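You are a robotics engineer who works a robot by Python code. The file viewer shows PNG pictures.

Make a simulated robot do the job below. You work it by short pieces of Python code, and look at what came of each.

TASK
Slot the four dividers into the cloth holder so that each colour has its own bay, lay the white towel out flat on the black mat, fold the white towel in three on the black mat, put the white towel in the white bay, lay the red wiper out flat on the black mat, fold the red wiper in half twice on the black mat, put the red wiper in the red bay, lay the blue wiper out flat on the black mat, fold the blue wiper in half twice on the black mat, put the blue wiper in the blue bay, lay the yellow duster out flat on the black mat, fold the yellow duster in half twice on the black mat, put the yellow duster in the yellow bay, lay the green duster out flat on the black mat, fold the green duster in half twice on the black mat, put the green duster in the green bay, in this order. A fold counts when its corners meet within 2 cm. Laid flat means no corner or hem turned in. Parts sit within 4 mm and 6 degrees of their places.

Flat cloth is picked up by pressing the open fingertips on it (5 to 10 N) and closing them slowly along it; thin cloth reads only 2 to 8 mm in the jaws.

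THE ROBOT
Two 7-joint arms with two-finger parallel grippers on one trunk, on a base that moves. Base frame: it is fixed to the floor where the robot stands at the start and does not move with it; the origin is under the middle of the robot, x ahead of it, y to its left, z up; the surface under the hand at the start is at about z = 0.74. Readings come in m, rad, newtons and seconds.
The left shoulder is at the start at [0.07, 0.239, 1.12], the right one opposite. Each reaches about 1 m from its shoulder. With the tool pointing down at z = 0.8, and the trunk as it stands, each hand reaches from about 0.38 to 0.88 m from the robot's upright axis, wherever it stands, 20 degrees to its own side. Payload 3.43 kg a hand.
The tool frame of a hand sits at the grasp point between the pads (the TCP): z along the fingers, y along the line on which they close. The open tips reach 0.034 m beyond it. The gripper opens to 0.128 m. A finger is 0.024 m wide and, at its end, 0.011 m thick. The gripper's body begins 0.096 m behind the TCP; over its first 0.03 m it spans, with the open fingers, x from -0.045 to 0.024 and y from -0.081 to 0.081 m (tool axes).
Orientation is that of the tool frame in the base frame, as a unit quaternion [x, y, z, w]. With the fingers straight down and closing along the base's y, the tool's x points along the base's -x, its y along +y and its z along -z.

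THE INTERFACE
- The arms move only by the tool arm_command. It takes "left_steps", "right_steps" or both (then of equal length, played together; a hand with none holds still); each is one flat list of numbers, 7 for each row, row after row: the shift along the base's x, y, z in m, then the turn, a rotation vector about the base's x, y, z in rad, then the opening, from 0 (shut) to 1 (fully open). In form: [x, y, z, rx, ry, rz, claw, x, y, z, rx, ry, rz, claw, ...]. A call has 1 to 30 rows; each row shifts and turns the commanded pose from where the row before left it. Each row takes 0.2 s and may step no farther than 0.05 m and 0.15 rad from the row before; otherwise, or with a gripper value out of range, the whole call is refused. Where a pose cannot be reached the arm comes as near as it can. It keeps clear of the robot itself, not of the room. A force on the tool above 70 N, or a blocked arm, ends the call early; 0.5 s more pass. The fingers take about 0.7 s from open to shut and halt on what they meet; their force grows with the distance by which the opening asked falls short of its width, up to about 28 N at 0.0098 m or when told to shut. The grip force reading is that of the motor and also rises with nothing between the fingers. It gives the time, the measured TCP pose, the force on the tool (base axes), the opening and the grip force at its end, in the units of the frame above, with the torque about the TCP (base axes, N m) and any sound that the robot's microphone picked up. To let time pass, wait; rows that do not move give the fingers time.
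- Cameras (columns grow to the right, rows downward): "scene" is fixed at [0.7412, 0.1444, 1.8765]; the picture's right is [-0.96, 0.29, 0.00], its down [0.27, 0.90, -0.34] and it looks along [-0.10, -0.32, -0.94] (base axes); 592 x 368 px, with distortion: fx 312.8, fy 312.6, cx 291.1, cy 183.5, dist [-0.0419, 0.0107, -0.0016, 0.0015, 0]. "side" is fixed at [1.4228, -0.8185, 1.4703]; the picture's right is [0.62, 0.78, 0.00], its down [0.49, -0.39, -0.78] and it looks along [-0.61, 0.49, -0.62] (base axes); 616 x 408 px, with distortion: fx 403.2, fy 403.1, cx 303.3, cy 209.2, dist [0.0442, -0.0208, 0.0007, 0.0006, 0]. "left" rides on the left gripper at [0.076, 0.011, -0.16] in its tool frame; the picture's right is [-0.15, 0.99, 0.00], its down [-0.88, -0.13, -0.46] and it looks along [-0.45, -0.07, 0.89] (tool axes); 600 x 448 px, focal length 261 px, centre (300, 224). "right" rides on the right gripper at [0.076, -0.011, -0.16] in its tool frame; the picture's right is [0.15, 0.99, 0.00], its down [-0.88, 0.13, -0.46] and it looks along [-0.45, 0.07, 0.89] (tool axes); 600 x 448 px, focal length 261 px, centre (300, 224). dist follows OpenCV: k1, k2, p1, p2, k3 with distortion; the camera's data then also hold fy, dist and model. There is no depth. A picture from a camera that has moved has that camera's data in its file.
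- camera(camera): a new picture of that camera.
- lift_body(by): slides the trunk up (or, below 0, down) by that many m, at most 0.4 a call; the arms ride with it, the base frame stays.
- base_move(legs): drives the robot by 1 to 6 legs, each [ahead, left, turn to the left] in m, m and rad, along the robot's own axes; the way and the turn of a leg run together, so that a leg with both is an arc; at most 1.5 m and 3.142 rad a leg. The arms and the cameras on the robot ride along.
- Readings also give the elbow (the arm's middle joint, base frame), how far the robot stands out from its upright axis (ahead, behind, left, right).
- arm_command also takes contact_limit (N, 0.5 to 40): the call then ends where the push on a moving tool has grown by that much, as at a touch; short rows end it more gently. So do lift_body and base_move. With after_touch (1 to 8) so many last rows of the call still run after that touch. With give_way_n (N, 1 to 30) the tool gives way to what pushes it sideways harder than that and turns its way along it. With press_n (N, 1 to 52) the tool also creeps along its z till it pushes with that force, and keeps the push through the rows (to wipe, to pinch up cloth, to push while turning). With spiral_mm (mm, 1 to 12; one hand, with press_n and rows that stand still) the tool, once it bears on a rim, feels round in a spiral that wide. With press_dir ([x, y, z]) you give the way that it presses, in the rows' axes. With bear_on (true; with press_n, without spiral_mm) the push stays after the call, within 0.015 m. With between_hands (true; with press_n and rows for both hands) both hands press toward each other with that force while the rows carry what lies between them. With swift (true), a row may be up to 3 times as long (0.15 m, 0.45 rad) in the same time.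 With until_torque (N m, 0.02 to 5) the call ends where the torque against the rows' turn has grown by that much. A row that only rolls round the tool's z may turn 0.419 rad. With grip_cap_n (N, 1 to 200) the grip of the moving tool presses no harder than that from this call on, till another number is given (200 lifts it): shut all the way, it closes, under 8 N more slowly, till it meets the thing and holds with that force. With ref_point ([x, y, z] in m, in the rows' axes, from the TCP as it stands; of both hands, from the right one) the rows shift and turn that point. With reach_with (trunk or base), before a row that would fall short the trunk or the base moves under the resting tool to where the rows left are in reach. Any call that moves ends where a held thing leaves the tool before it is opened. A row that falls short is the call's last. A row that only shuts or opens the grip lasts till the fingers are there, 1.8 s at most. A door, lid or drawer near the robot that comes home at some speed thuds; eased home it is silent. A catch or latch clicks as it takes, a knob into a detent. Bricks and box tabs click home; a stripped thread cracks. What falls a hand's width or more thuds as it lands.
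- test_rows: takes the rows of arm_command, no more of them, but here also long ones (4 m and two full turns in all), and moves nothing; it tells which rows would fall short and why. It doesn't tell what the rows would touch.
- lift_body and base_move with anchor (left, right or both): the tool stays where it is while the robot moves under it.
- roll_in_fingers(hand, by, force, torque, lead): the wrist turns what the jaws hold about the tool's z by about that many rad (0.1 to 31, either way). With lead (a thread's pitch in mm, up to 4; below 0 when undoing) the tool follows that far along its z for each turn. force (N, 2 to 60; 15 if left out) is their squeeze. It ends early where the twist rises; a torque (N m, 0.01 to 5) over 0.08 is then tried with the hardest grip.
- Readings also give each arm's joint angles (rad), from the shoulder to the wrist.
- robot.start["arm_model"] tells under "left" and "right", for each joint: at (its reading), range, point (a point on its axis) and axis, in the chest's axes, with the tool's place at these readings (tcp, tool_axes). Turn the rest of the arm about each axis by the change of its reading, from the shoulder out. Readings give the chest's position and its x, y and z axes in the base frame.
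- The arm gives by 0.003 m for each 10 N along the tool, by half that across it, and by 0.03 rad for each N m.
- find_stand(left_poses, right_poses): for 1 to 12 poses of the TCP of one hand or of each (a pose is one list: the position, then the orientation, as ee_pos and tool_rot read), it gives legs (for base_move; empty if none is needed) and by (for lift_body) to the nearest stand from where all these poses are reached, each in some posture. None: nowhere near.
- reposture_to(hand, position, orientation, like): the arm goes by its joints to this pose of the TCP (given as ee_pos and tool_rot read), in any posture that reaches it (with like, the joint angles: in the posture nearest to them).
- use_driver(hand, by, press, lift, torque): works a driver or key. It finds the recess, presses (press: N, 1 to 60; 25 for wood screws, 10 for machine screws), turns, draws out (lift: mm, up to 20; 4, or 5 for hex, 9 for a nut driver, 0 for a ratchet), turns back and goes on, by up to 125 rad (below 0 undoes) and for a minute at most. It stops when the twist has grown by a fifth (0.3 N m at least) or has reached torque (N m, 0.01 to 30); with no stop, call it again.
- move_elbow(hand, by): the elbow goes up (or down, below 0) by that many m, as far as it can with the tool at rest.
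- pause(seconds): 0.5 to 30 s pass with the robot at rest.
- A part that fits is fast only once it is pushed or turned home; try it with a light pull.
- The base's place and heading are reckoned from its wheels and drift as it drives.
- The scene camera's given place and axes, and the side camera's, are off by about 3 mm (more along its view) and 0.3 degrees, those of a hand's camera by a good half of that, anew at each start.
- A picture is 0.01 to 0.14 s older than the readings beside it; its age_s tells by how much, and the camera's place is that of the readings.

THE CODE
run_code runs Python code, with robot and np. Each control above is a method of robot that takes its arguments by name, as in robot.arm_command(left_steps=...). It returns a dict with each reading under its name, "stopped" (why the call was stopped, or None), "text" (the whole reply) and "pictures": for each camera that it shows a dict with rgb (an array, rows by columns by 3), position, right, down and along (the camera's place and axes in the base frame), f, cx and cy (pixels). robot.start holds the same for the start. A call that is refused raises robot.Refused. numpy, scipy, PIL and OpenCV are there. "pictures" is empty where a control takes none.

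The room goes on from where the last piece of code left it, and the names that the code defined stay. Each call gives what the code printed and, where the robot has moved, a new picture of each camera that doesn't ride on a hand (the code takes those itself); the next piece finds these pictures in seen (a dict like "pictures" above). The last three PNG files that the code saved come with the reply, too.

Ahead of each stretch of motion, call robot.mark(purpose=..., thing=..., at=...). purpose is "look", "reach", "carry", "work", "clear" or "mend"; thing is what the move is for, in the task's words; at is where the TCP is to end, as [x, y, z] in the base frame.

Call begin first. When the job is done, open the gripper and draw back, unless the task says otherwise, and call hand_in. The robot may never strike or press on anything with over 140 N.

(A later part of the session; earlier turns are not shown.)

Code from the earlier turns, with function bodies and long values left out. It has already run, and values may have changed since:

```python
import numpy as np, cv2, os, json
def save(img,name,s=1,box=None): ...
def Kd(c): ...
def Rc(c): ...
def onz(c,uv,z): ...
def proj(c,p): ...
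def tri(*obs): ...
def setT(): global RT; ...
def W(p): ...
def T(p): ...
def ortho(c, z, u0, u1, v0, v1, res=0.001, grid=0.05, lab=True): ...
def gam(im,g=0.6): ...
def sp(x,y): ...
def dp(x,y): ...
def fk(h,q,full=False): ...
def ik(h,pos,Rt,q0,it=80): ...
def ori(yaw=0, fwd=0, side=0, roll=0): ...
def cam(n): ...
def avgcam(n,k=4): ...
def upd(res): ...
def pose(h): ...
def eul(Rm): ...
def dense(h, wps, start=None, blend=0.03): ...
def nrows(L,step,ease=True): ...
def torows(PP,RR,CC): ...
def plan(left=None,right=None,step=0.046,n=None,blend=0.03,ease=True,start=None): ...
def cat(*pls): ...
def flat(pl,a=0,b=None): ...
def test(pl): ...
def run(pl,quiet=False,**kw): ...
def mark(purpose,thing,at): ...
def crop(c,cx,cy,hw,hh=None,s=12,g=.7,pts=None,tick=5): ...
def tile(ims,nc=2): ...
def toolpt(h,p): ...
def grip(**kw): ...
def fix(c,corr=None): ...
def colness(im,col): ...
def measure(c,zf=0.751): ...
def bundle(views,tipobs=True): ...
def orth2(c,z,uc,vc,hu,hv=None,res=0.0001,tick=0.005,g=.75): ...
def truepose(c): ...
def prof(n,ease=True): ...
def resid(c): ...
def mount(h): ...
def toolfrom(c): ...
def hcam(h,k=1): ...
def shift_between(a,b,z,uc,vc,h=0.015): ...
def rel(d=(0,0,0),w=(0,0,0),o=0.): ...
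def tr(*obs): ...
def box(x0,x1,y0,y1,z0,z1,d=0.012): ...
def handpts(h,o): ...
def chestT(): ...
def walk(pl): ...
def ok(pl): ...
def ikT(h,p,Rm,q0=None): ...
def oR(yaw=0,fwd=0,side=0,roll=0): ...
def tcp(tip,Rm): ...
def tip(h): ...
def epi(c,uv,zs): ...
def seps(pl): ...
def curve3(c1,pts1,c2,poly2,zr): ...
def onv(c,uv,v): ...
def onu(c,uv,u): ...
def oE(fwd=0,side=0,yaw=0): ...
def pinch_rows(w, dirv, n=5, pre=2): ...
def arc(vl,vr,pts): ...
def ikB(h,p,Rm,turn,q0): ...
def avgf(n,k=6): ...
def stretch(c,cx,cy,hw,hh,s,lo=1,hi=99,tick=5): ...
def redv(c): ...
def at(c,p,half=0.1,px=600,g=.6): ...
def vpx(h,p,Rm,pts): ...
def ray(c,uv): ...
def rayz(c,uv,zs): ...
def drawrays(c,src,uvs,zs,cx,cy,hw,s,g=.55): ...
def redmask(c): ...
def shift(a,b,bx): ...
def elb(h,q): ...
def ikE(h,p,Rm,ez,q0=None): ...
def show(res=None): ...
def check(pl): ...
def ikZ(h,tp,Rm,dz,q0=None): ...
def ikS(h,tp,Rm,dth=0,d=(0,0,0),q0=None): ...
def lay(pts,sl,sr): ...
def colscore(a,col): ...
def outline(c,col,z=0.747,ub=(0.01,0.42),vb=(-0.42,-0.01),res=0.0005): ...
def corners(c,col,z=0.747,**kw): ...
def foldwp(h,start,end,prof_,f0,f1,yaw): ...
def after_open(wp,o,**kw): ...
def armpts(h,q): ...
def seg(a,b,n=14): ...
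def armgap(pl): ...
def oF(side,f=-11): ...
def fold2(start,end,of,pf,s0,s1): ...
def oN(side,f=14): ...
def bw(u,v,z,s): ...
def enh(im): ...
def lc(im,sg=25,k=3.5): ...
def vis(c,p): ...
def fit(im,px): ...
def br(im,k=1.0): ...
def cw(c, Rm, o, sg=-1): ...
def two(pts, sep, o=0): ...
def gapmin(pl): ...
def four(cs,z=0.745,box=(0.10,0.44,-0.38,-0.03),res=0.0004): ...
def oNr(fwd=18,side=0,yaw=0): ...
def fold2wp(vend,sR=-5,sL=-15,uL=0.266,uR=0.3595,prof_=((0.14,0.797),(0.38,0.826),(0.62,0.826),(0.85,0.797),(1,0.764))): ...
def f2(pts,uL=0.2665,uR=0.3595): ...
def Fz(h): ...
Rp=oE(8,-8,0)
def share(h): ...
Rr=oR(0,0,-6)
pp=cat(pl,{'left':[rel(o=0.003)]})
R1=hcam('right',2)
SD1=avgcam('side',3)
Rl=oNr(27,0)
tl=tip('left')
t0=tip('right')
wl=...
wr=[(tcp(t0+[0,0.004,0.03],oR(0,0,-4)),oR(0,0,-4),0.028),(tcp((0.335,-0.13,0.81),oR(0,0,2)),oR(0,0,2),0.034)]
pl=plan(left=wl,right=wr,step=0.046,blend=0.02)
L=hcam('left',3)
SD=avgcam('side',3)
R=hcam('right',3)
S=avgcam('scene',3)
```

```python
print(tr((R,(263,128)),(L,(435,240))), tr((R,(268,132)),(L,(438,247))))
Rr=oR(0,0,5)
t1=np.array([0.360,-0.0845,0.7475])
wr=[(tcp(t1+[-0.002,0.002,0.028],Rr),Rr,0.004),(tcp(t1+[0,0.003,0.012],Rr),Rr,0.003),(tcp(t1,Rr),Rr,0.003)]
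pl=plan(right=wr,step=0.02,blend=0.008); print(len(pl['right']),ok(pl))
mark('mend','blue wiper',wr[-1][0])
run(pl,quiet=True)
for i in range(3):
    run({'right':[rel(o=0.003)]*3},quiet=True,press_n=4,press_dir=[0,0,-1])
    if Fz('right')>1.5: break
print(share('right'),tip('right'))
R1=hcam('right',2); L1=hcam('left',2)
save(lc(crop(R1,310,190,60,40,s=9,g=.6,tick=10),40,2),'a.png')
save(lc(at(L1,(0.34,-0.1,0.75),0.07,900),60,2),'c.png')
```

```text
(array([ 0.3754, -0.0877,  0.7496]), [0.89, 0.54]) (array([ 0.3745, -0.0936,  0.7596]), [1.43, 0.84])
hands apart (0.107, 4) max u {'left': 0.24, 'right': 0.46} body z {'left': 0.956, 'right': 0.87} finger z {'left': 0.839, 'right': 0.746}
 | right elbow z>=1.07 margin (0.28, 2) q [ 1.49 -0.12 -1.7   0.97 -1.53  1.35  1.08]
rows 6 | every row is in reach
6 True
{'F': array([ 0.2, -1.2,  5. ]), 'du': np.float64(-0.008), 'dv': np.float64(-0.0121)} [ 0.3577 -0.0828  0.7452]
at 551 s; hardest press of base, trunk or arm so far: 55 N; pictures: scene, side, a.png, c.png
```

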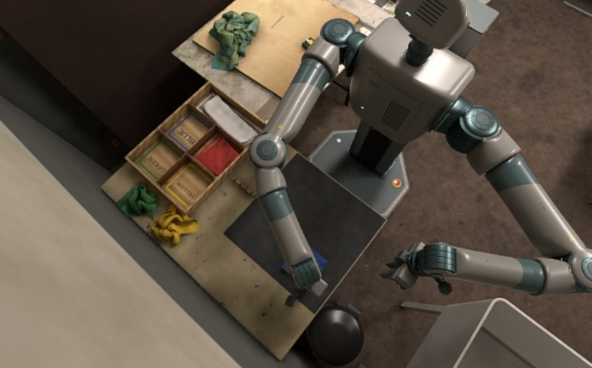

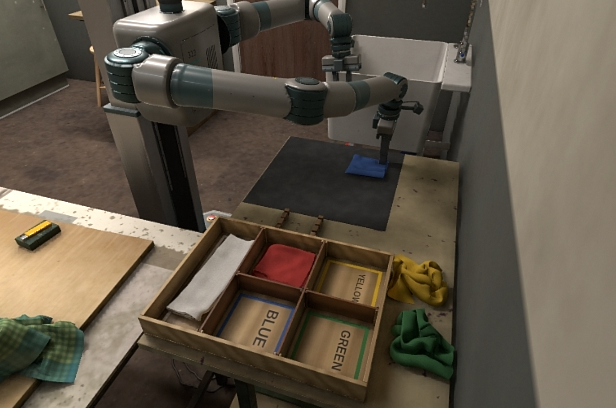

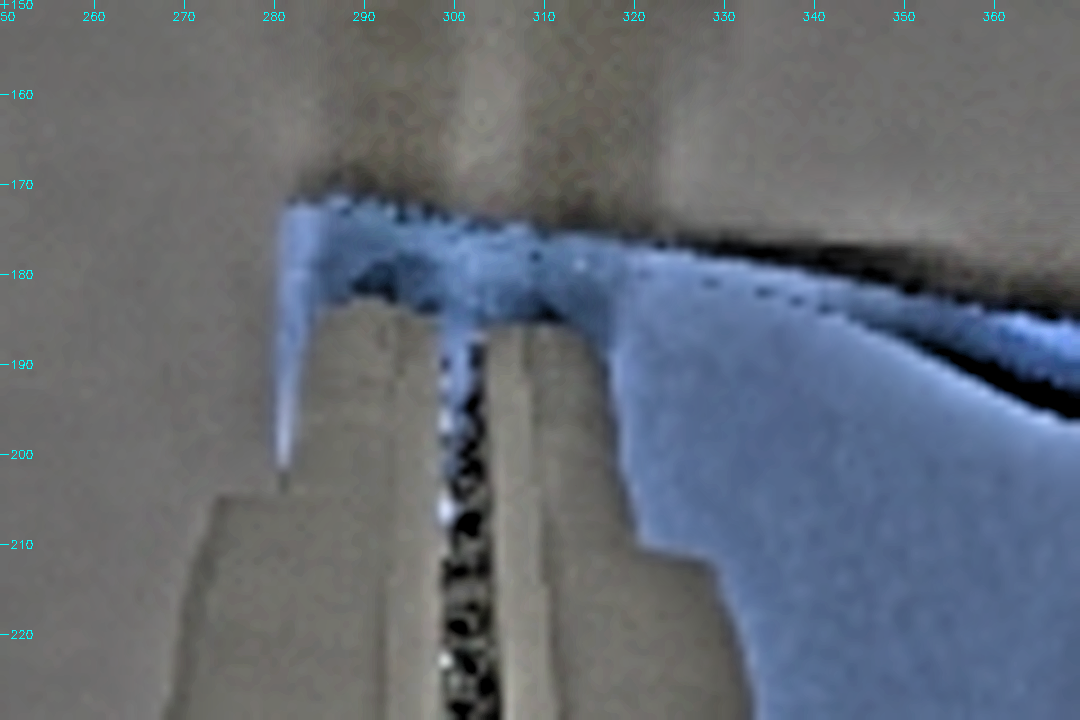

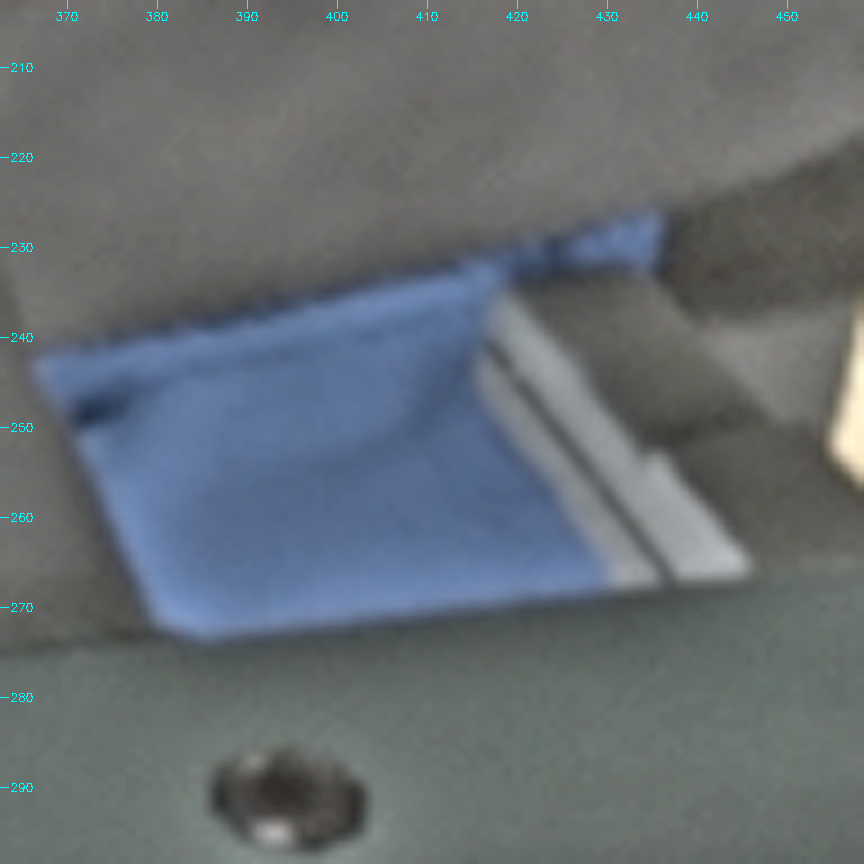

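```python
run({'right':[rel((0,0.003,0),o=0.003)]*4},quiet=True,press_n=3,press_dir=[0,0,-1])
t0=tip('right'); print(t0)
Rn=oR(0,0,5)
wr=[(tcp(t0+[0,0,0.025],Rr),Rr,0.008),(tcp((0.325,-0.15,0.805),Rn),Rn,0.034)]
pl=plan(right=wr,step=0.03,blend=0.012)
mark('clear','blue wiper',wr[-1][0])
run(pl)
L=hcam('left',3); SD=avgcam('side',3); R=hcam('right',4); S=avgcam('scene',3)
save(four([S,SD,L,R],z=0.746,box=(0.22,0.42,-0.24,0.0),res=0.0004),'b.png')
save(lc(at(R,(0.35,-0.09,0.745),0.055,900),60,2),'a.png')
save(lc(at(L,(0.32,-0.1,0.75),0.09,900),60,2),'c.png')
```

```text
[ 0.3579 -0.0725  0.7466]
t 554.0 stopped None
left [0.1713 0.0894 0.8783] ZYX [-91.12  -7.84   8.39] F [-0.4 -0.4 -0.6] M [-0.03  0.02  0.  ] open 0.0298 gf 0.1 q [ 1.58  1.23 -1.56  2.28  1.52 -1.39 -0.52]
right [ 0.3247 -0.1512  0.8378] ZYX [179.77  -0.14  -5.55] F [-1.5  0.4  0. ] M [-0.04 -0.   -0.01] open 0.0338 gf 0.1 q [ 1.58  0.1  -1.67  1.37 -1.52  1.38  1.26]
  >> right joints allow a turn about the tool's z of: [1.745, -4.189]
  >> hardest press of base, trunk or arm so far: 55 N
  >> stops so far: 1
elbows [-0.063  0.395  1.107] [ 0.188 -0.483  1.108]
at 554 s; hardest press of base, trunk or arm so far: 55 N; pictures: scene, side, b.png, a.png, c.png
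```

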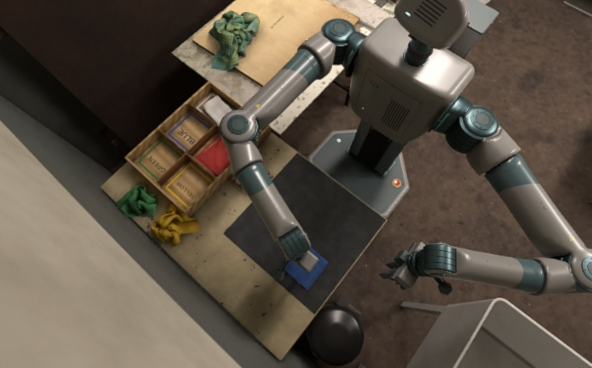

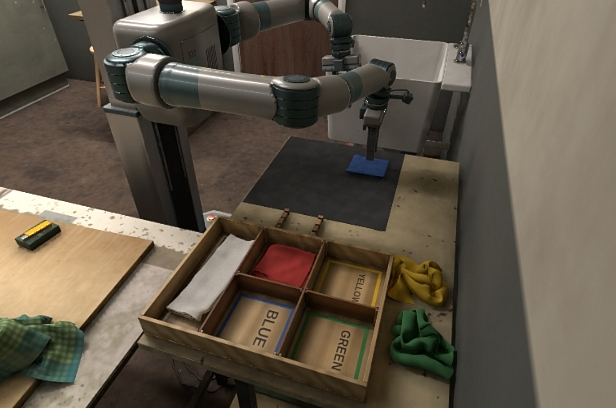

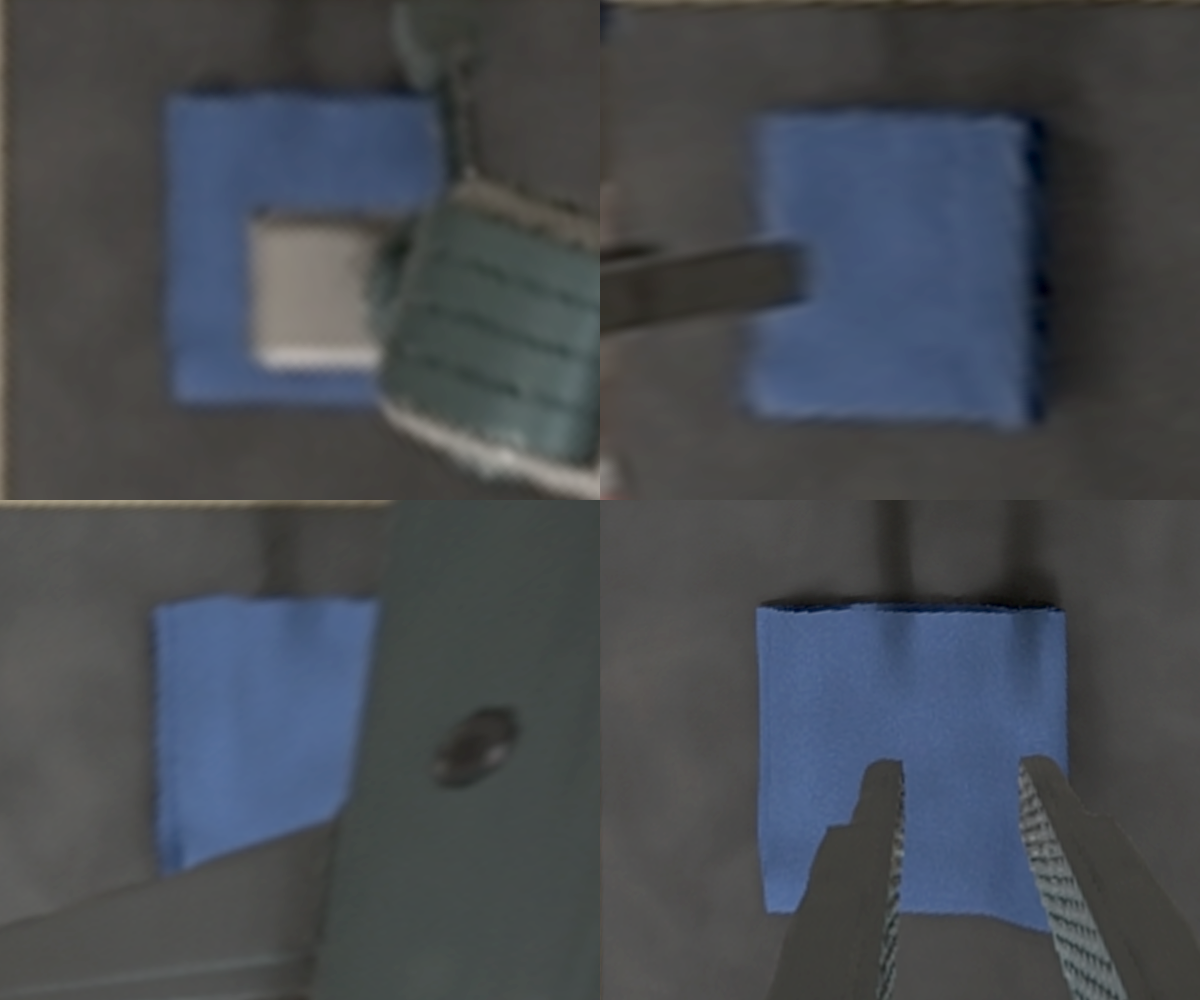

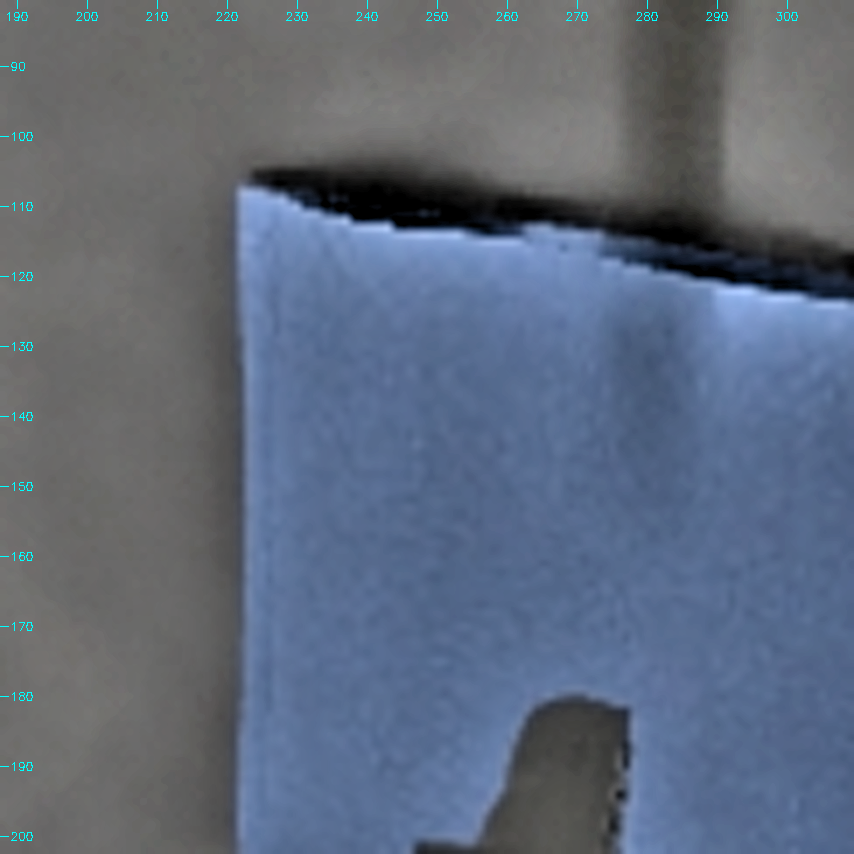

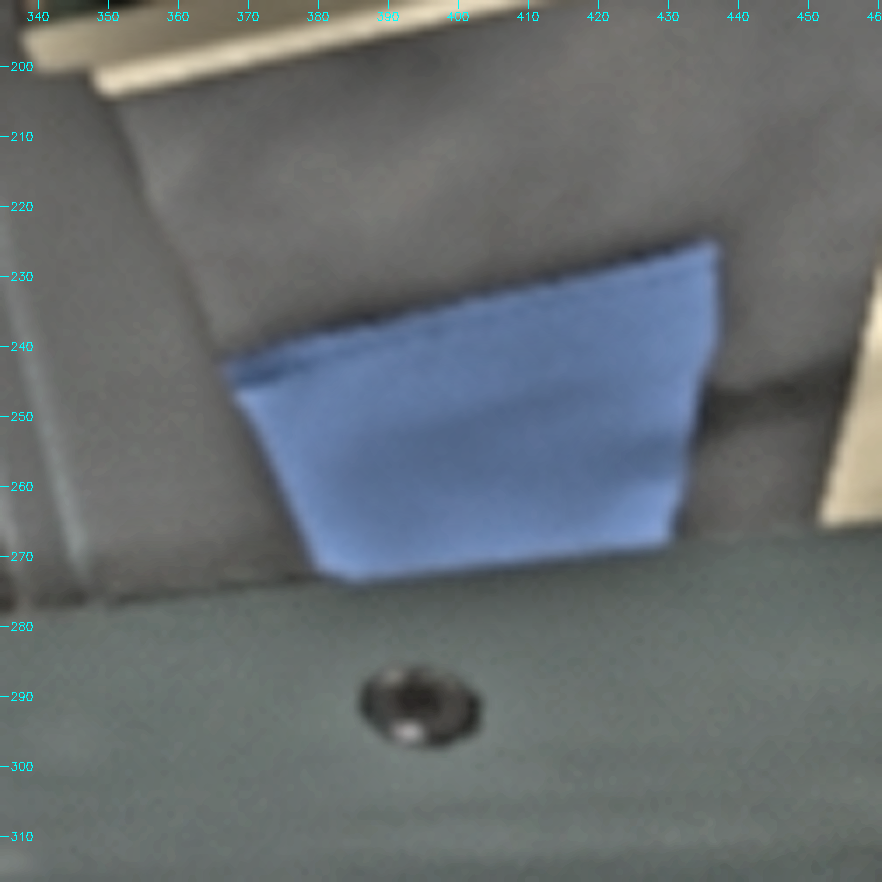

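```python
print(tr((R,proj(fix(R),W((0.375,-0.186,0.746)))),(SD,(383,175))))
upd(robot.pause(seconds=0.8))
Rr=oR(0,0,1.5)
t1=np.array([0.3165,-0.173,0.747])
wr=[(tcp(t1+[0,0,0.025],Rr),Rr,0.035),(tcp(t1,Rr),Rr,0.035)]
pl=plan(right=wr,step=0.018,blend=0.012); print(len(pl['right']),ok(pl))
mark('reach','blue wiper',wr[-1][0])
run(pl,quiet=True)
for i in range(3):
    run({'right':[rel(o=0.035)]*3},quiet=True,press_n=6.5,press_dir=[0,0,-1])
    if Fz('right')>3: break
print(share('right'),tip('right'))
R1=hcam('right',2); SD=avgcam('side',3)
save(lc(crop(R1,290,170,90,70,s=6,g=.6,tick=10),40,2),'a.png')
save(lc(crop(SD,368,166,28,20,s=20,g=.6),60,2),'c.png')
```

```text
(array([ 0.3752, -0.1841,  0.7613]), [1.74, 0.45])
hands apart (0.146, 0) max u {'left': 0.24, 'right': 0.426} body z {'left': 0.956, 'right': 0.875} finger z {'left': 0.839, 'right': 0.746}
 | right elbow z>=1.08 margin (0.5, 2) q [ 1.52  0.11 -1.74  1.37 -1.58  1.36  1.26]
rows 5 | every row is in reach
5 True
{'F': array([-0.2, -2.9,  8.4]), 'du': np.float64(-0.0002), 'dv': np.float64(0.0197)} [ 0.3176 -0.1728  0.744 ]
at 558 s; hardest press of base, trunk or arm so far: 55 N; pictures: scene, side, a.png, c.png
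```

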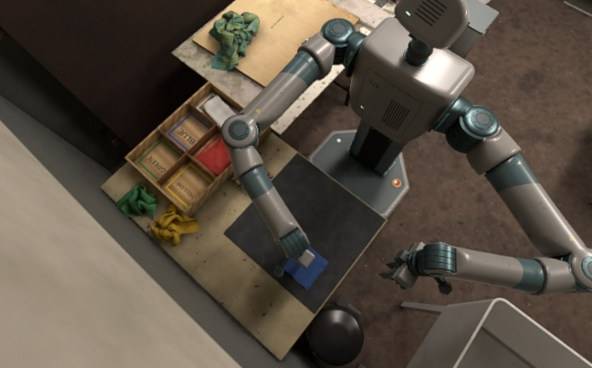

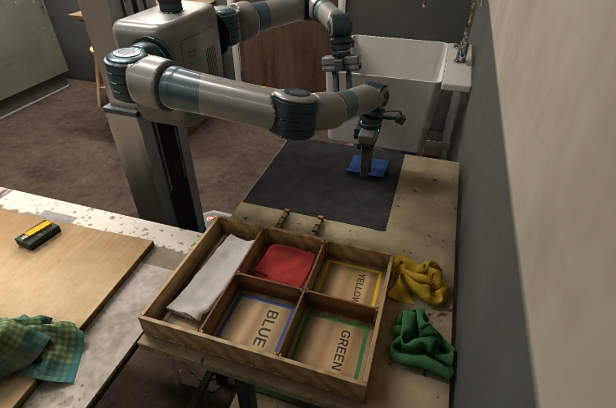

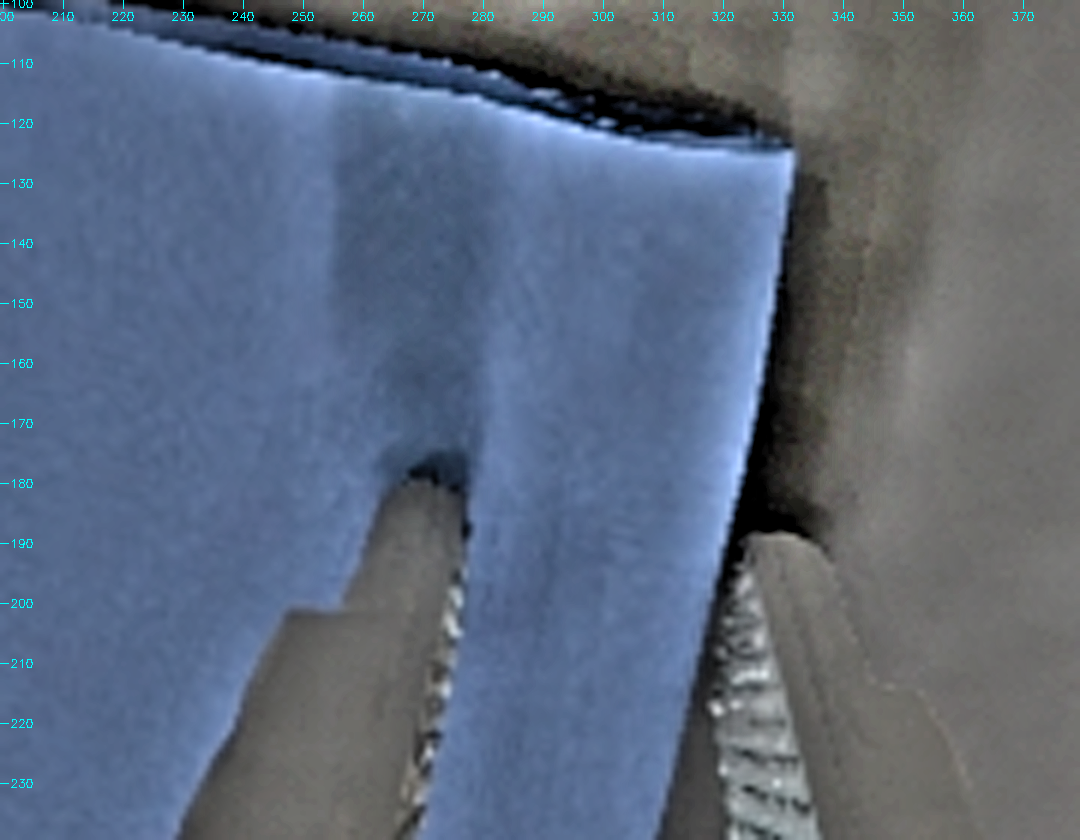

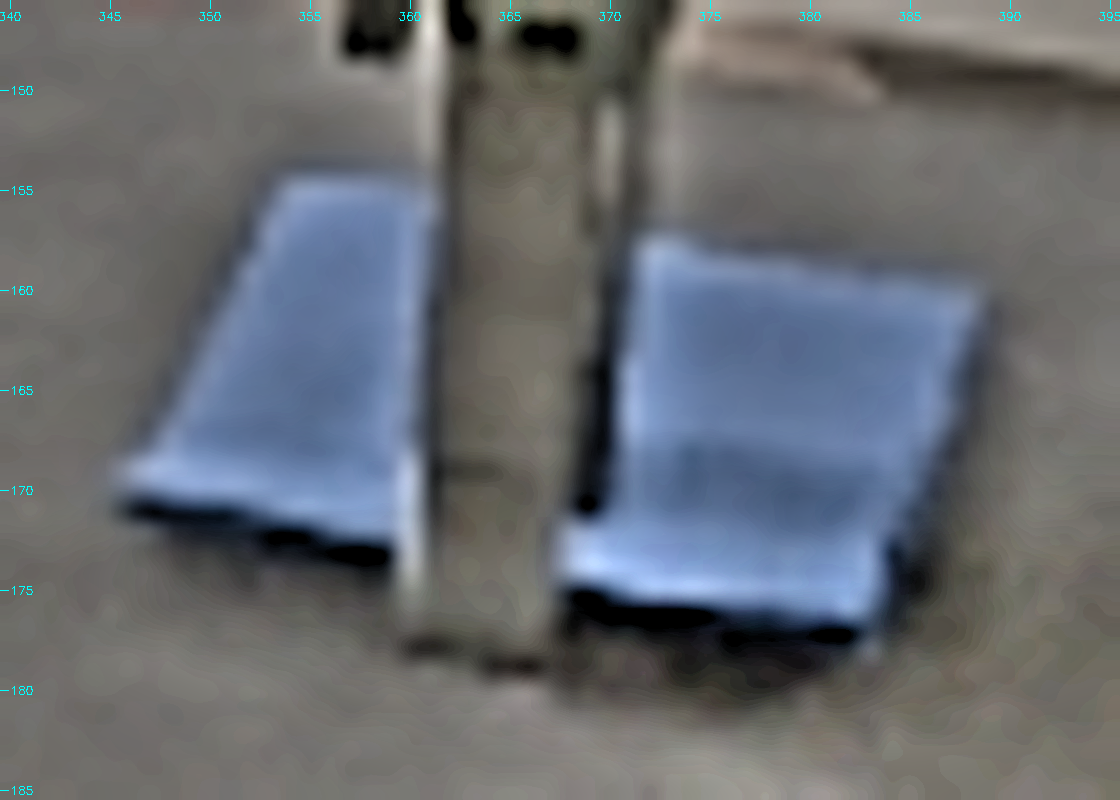

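```python
mark('work','blue wiper',pose('right')[0]+[0,0.016,0])
run({'right':pinch_rows(0.035,(0,1,0),n=6,pre=0)},press_n=6,press_dir=[0,0,-1])
print(tip('right'))
mark('carry','blue wiper',pose('right')[0]+[0,0.01,0.04])
run({'right':[rel((0,0,0.004)),rel((0,0.001,0.007)),rel((0,0.003,0.012)),rel((0,0.005,0.015))]})
L=hcam('left',3); SD=avgcam('side',3); R=hcam('right',2)
save(lc(crop(R,290,170,100,80,s=5,g=.6,tick=10),40,2),'a.png')
save(lc(crop(SD,368,160,32,24,s=18,g=.6),60,2),'c.png')
save(lc(at(L,(0.32,-0.1,0.76),0.09,900),60,2),'b.png')
```

```text
t 559.9 stopped None
left [0.1711 0.089  0.8785] ZYX [-91.12  -7.69   8.44] F [ 1.7 -0.4 -0.2] M [ 0.    0.   -0.04] open 0.0298 gf 0.1 q [ 1.58  1.23 -1.56  2.28  1.52 -1.39 -0.52]
right [ 0.3175 -0.1604  0.7774] ZYX [-179.9     0.11   -1.16] F [ 0.7 -4.3  7.6] M [-0.07 -0.05 -0.04] open 0.0122 gf 27.4 q [ 1.52  0.07 -1.74  1.35 -1.58  1.37  1.27]
  >> right joints allow a turn about the tool's z of: [1.745, -4.189]
  >> hardest press of base, trunk or arm so far: 55 N
  >> stops so far: 1
elbows [-0.063  0.398  1.107] [ 0.183 -0.473  1.077]
[ 0.3176 -0.1597  0.7434]
t 561.3 stopped None
left [0.1713 0.0891 0.8784] ZYX [-91.12  -7.69   8.44] F [ 0.3  0.1 -0.1] M [-0.    0.01  0.  ] open 0.0298 gf 0.1 q [ 1.58  1.23 -1.56  2.28  1.52 -1.39 -0.52]
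right [ 0.3158 -0.1491  0.8142] ZYX [-179.79   -0.01   -1.56] F [-0.5 -0.4  0.1] M [-0.03  0.02  0.02] open 0.0115 gf 26.5 q [ 1.56  0.06 -1.7   1.35 -1.54  1.41  1.28]
  >> right joints allow a turn about the tool's z of: [1.745, -4.189]
  >> hardest press of base, trunk or arm so far: 55 N
  >> stops so far: 1
elbows [-0.063  0.398  1.107] [ 0.188 -0.467  1.1  ]
at 561 s; hardest press of base, trunk or arm so far: 55 N; pictures: scene, side, a.png, c.png, b.png
```

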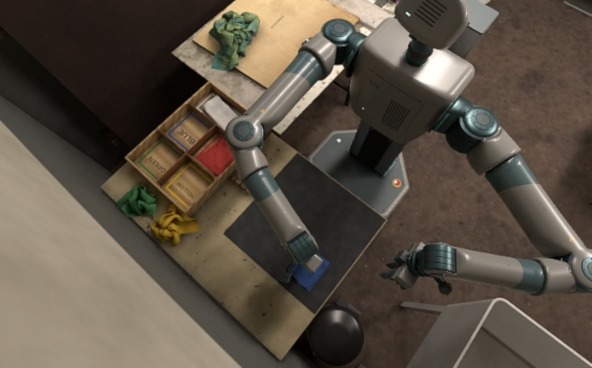

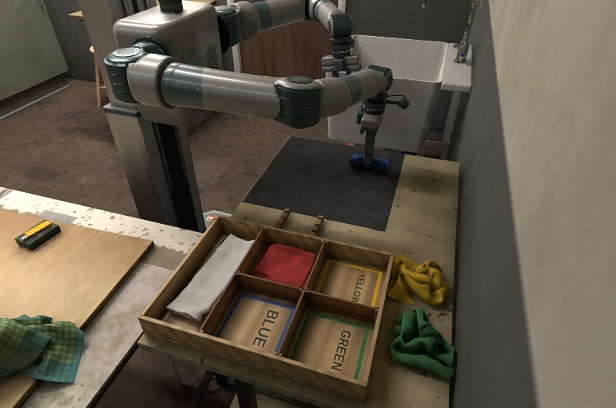

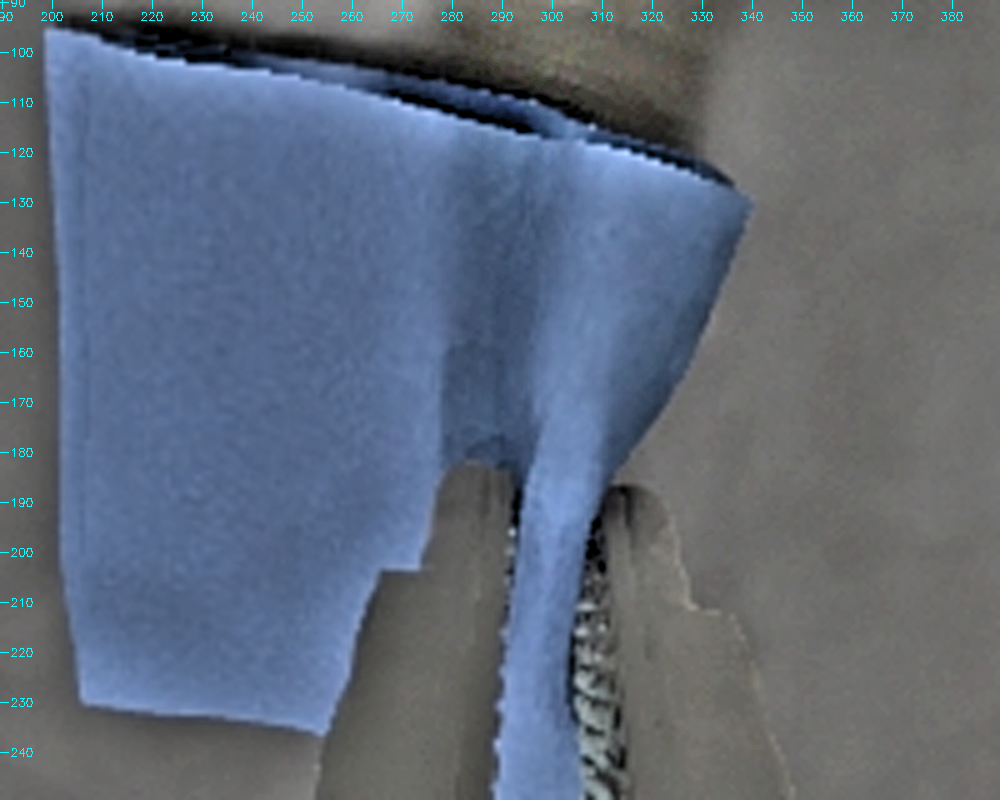

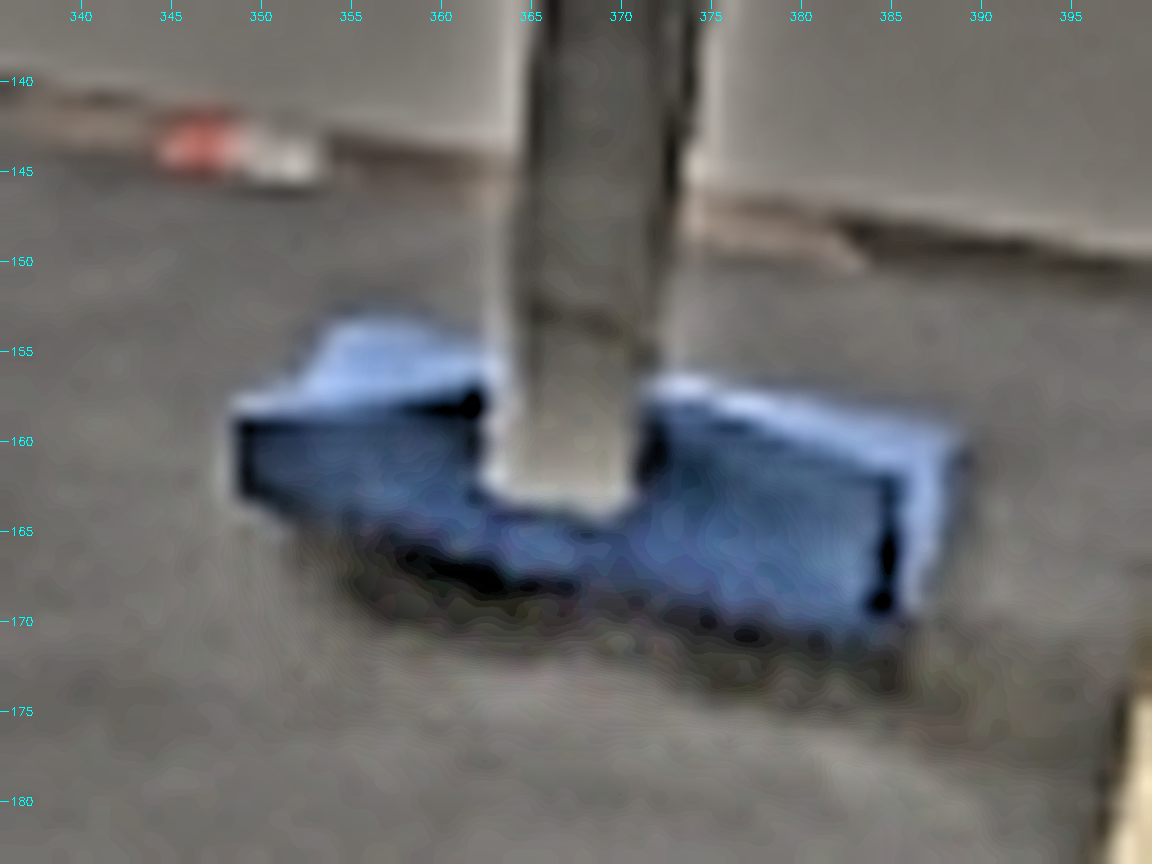

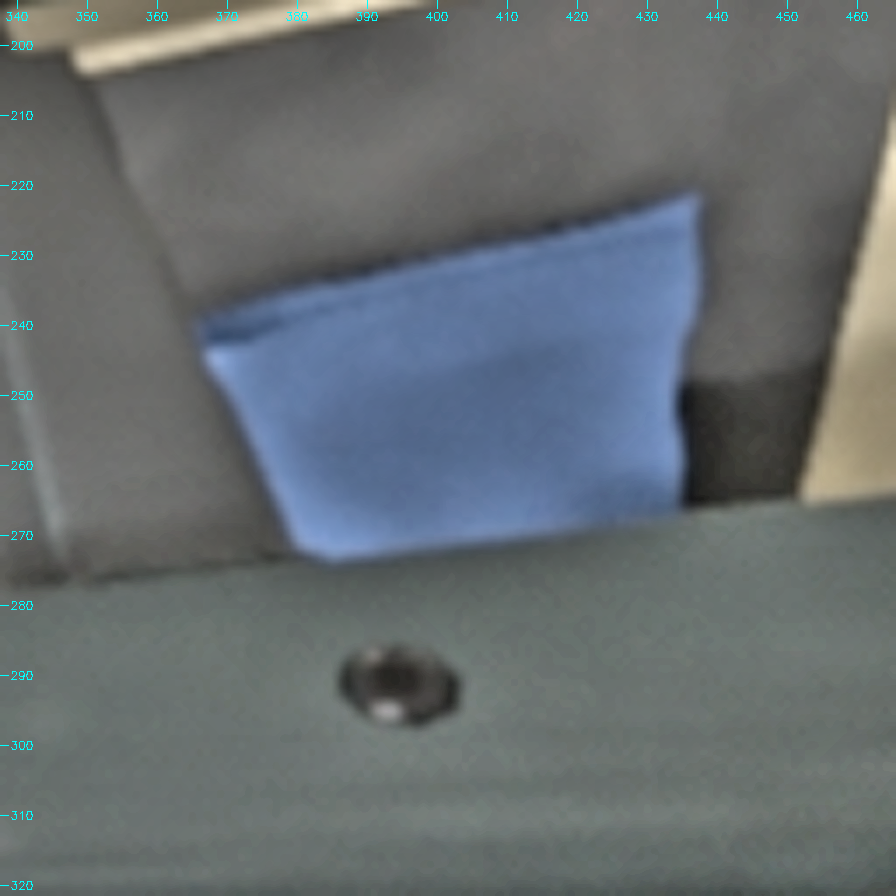

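```python
wr=[bw(0.315,-0.14,0.83,1.5),bw(0.31,-0.16,0.885,2),bw(0.285,-0.33,0.925,2),bw(0.225,-0.60,0.925,4),bw(0.214,-0.692,0.918,6)]
pl=plan(right=wr,step=0.04,blend=0.03); print(len(pl['right']),ok(pl))
mark('carry','blue wiper',wr[-1][0])
run(pl)
SD=avgcam('side',4); R=hcam('right',2); S=avgcam('scene',3)
save(gam(R['rgb'],.7),'a.png',2)
save(at(SD,(0.214,-0.72,0.84),0.14,900),'c.png')
```

```text
hands apart (0.126, 2) max u {'left': 0.24, 'right': 0.416} body z {'left': 0.956, 'right': 0.908} finger z {'left': 0.839, 'right': 0.78}
 | right elbow z>=1.10 margin (0.35, 6) q [ 1.75  1.26 -1.58  1.82 -1.39  1.66  0.57]
rows 19 | every row is in reach
19 True
t 566.5 stopped None
left [0.171  0.0878 0.8789] ZYX [-91.12  -7.69   8.44] F [0.3 0.5 0.4] M [-0.04 -0.02  0.03] open 0.0298 gf 0.0 q [ 1.58  1.23 -1.56  2.27  1.53 -1.4  -0.52]
right [ 0.2154 -0.6961  0.9504] ZYX [-179.87   -0.06   -5.77] F [-0.  -0.2 -0.3] M [ 0.01 -0.04  0.  ] open 0.0115 gf 26.7 q [ 1.77  1.26 -1.59  1.83 -1.38  1.66  0.58]
  >> right joints allow a turn about the tool's z of: [2.443, -3.491]
  >> hardest press of base, trunk or arm so far: 55 N
  >> stops so far: 1
elbows [-0.061  0.397  1.105] [-0.083 -0.874  1.134]
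at 567 s; hardest press of base, trunk or arm so far: 55 N; pictures: scene, side, a.png, c.png
```

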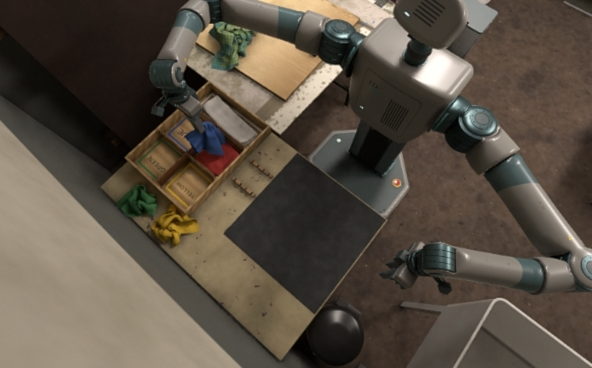

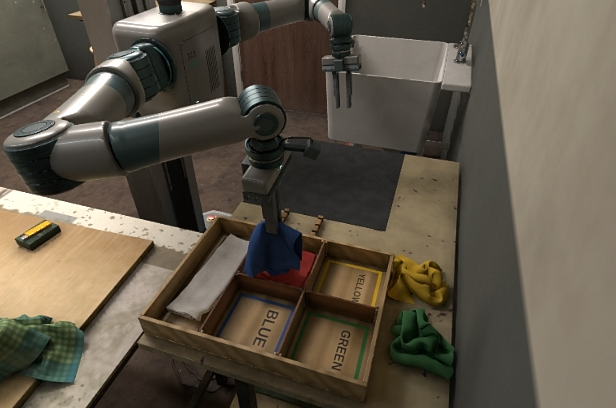

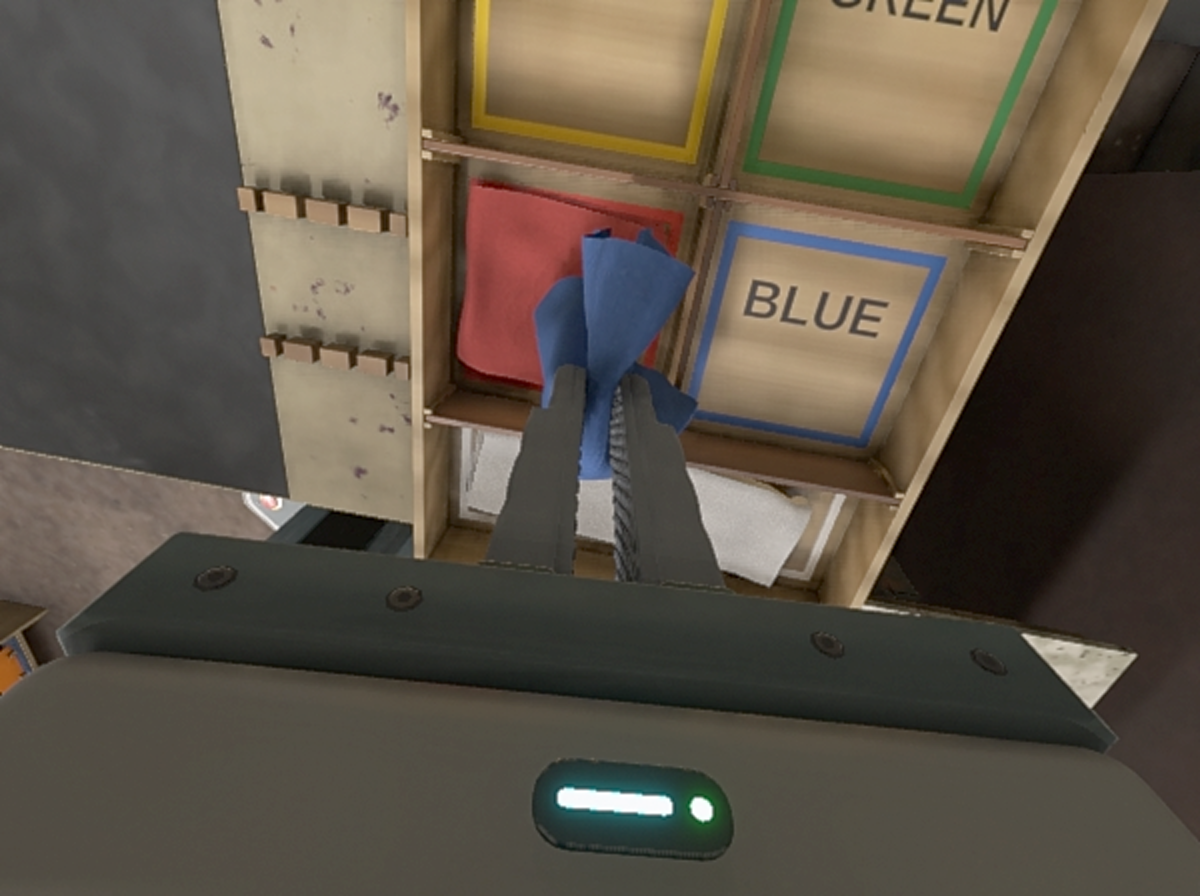

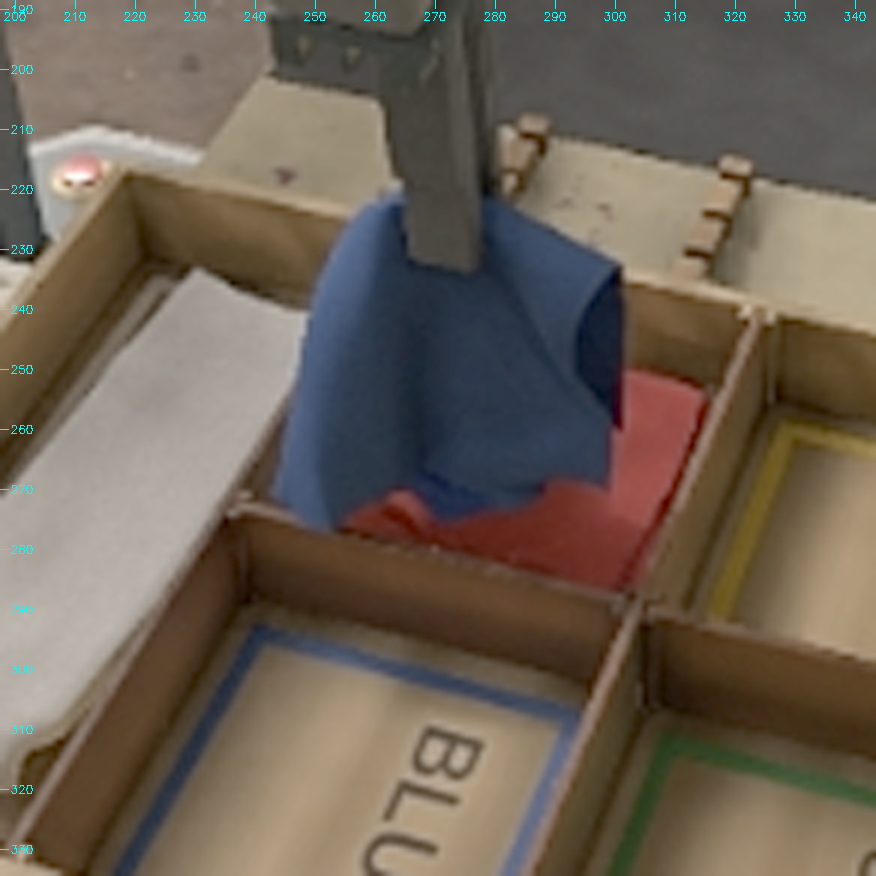

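```python
save(lc(crop(R,305,170,70,75,s=6,g=.6,tick=10),50,1.5),'a.png')
save(lc(at(S,(0.214,-0.70,0.86),0.1,900),60,1.5),'b.png')
def epi(c1,uv,c2,zs=(0.78,0.80,0.82,0.84,0.86,0.88,0.90,0.92)):
    P=[onz(fix(c1),uv,z) for z in zs]; return [(T(p).round(3).tolist(),proj(fix(c2),p).round(1).tolist()) for p in P]
for uv in [(347,200),(324,116),(298,116),(346,136),(287,139)]:
    print(uv); [print('  ',x) for x in epi(R,uv,SD)]
```

```text
(347, 200)
   ([0.17, -0.749, 0.78], [249.6, 286.4])
   ([0.177, -0.746, 0.8], [252.5, 280.0])
   ([0.184, -0.743, 0.82], [255.5, 273.5])
   ([0.192, -0.74, 0.84], [258.5, 266.8])
   ([0.199, -0.737, 0.86], [261.6, 260.0])
   ([0.206, -0.734, 0.88], [264.8, 252.9])
   ([0.213, -0.73, 0.9], [268.1, 245.7])
   ([0.221, -0.727, 0.92], [271.5, 238.2])
(324, 116)
   ([0.267, -0.698, 0.78], [298.5, 280.3])
   ([0.268, -0.698, 0.8], [299.0, 274.3])
   ([0.27, -0.698, 0.82], [299.6, 268.2])
   ([0.271, -0.698, 0.84], [300.1, 261.9])
   ([0.273, -0.698, 0.86], [300.7, 255.4])
   ([0.274, -0.698, 0.88], [301.3, 248.8])
   ([0.275, -0.698, 0.9], [301.9, 241.9])
   ([0.277, -0.698, 0.92], [302.5, 234.8])
(298, 116)
   ([0.262, -0.668, 0.78], [300.7, 270.3])
   ([0.264, -0.67, 0.8], [301.1, 265.0])
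   ([0.265, -0.672, 0.82], [301.5, 259.5])
   ([0.267, -0.674, 0.84], [302.0, 253.8])
   ([0.269, -0.675, 0.86], [302.4, 247.9])
   ([0.271, -0.677, 0.88], [302.9, 241.9])
   ([0.272, -0.679, 0.9], [303.4, 235.6])
   ([0.274, -0.681, 0.92], [303.9, 229.1])
(346, 136)
   ([0.25, -0.729, 0.78], [286.5, 288.3])
   ([0.252, -0.727, 0.8], [287.7, 281.9])
   ([0.254, -0.725, 0.82], [288.8, 275.2])
   ([0.257, -0.723, 0.84], [290.0, 268.4])
   ([0.259, -0.721, 0.86], [291.2, 261.4])
   ([0.262, -0.719, 0.88], [292.4, 254.3])
   ([0.264, -0.718, 0.9], [293.7, 246.9])
   ([0.267, -0.716, 0.92], [295.0, 239.3])
(287, 139)
   ([0.234, -0.659, 0.78], [290.6, 264.7])
   ([0.237, -0.661, 0.8], [291.5, 259.7])
   ([0.241, -0.664, 0.82], [292.4, 254.5])
   ([0.244, -0.666, 0.84], [293.3, 249.2])
   ([0.248, -0.668, 0.86], [294.2, 243.6])
   ([0.251, -0.671, 0.88], [295.2, 237.9])
   ([0.254, -0.673, 0.9], [296.2, 232.0])
   ([0.258, -0.675, 0.92], [297.3, 225.9])
at 567 s; hardest press of base, trunk or arm so far: 55 N; pictures: a.png, b.png
```

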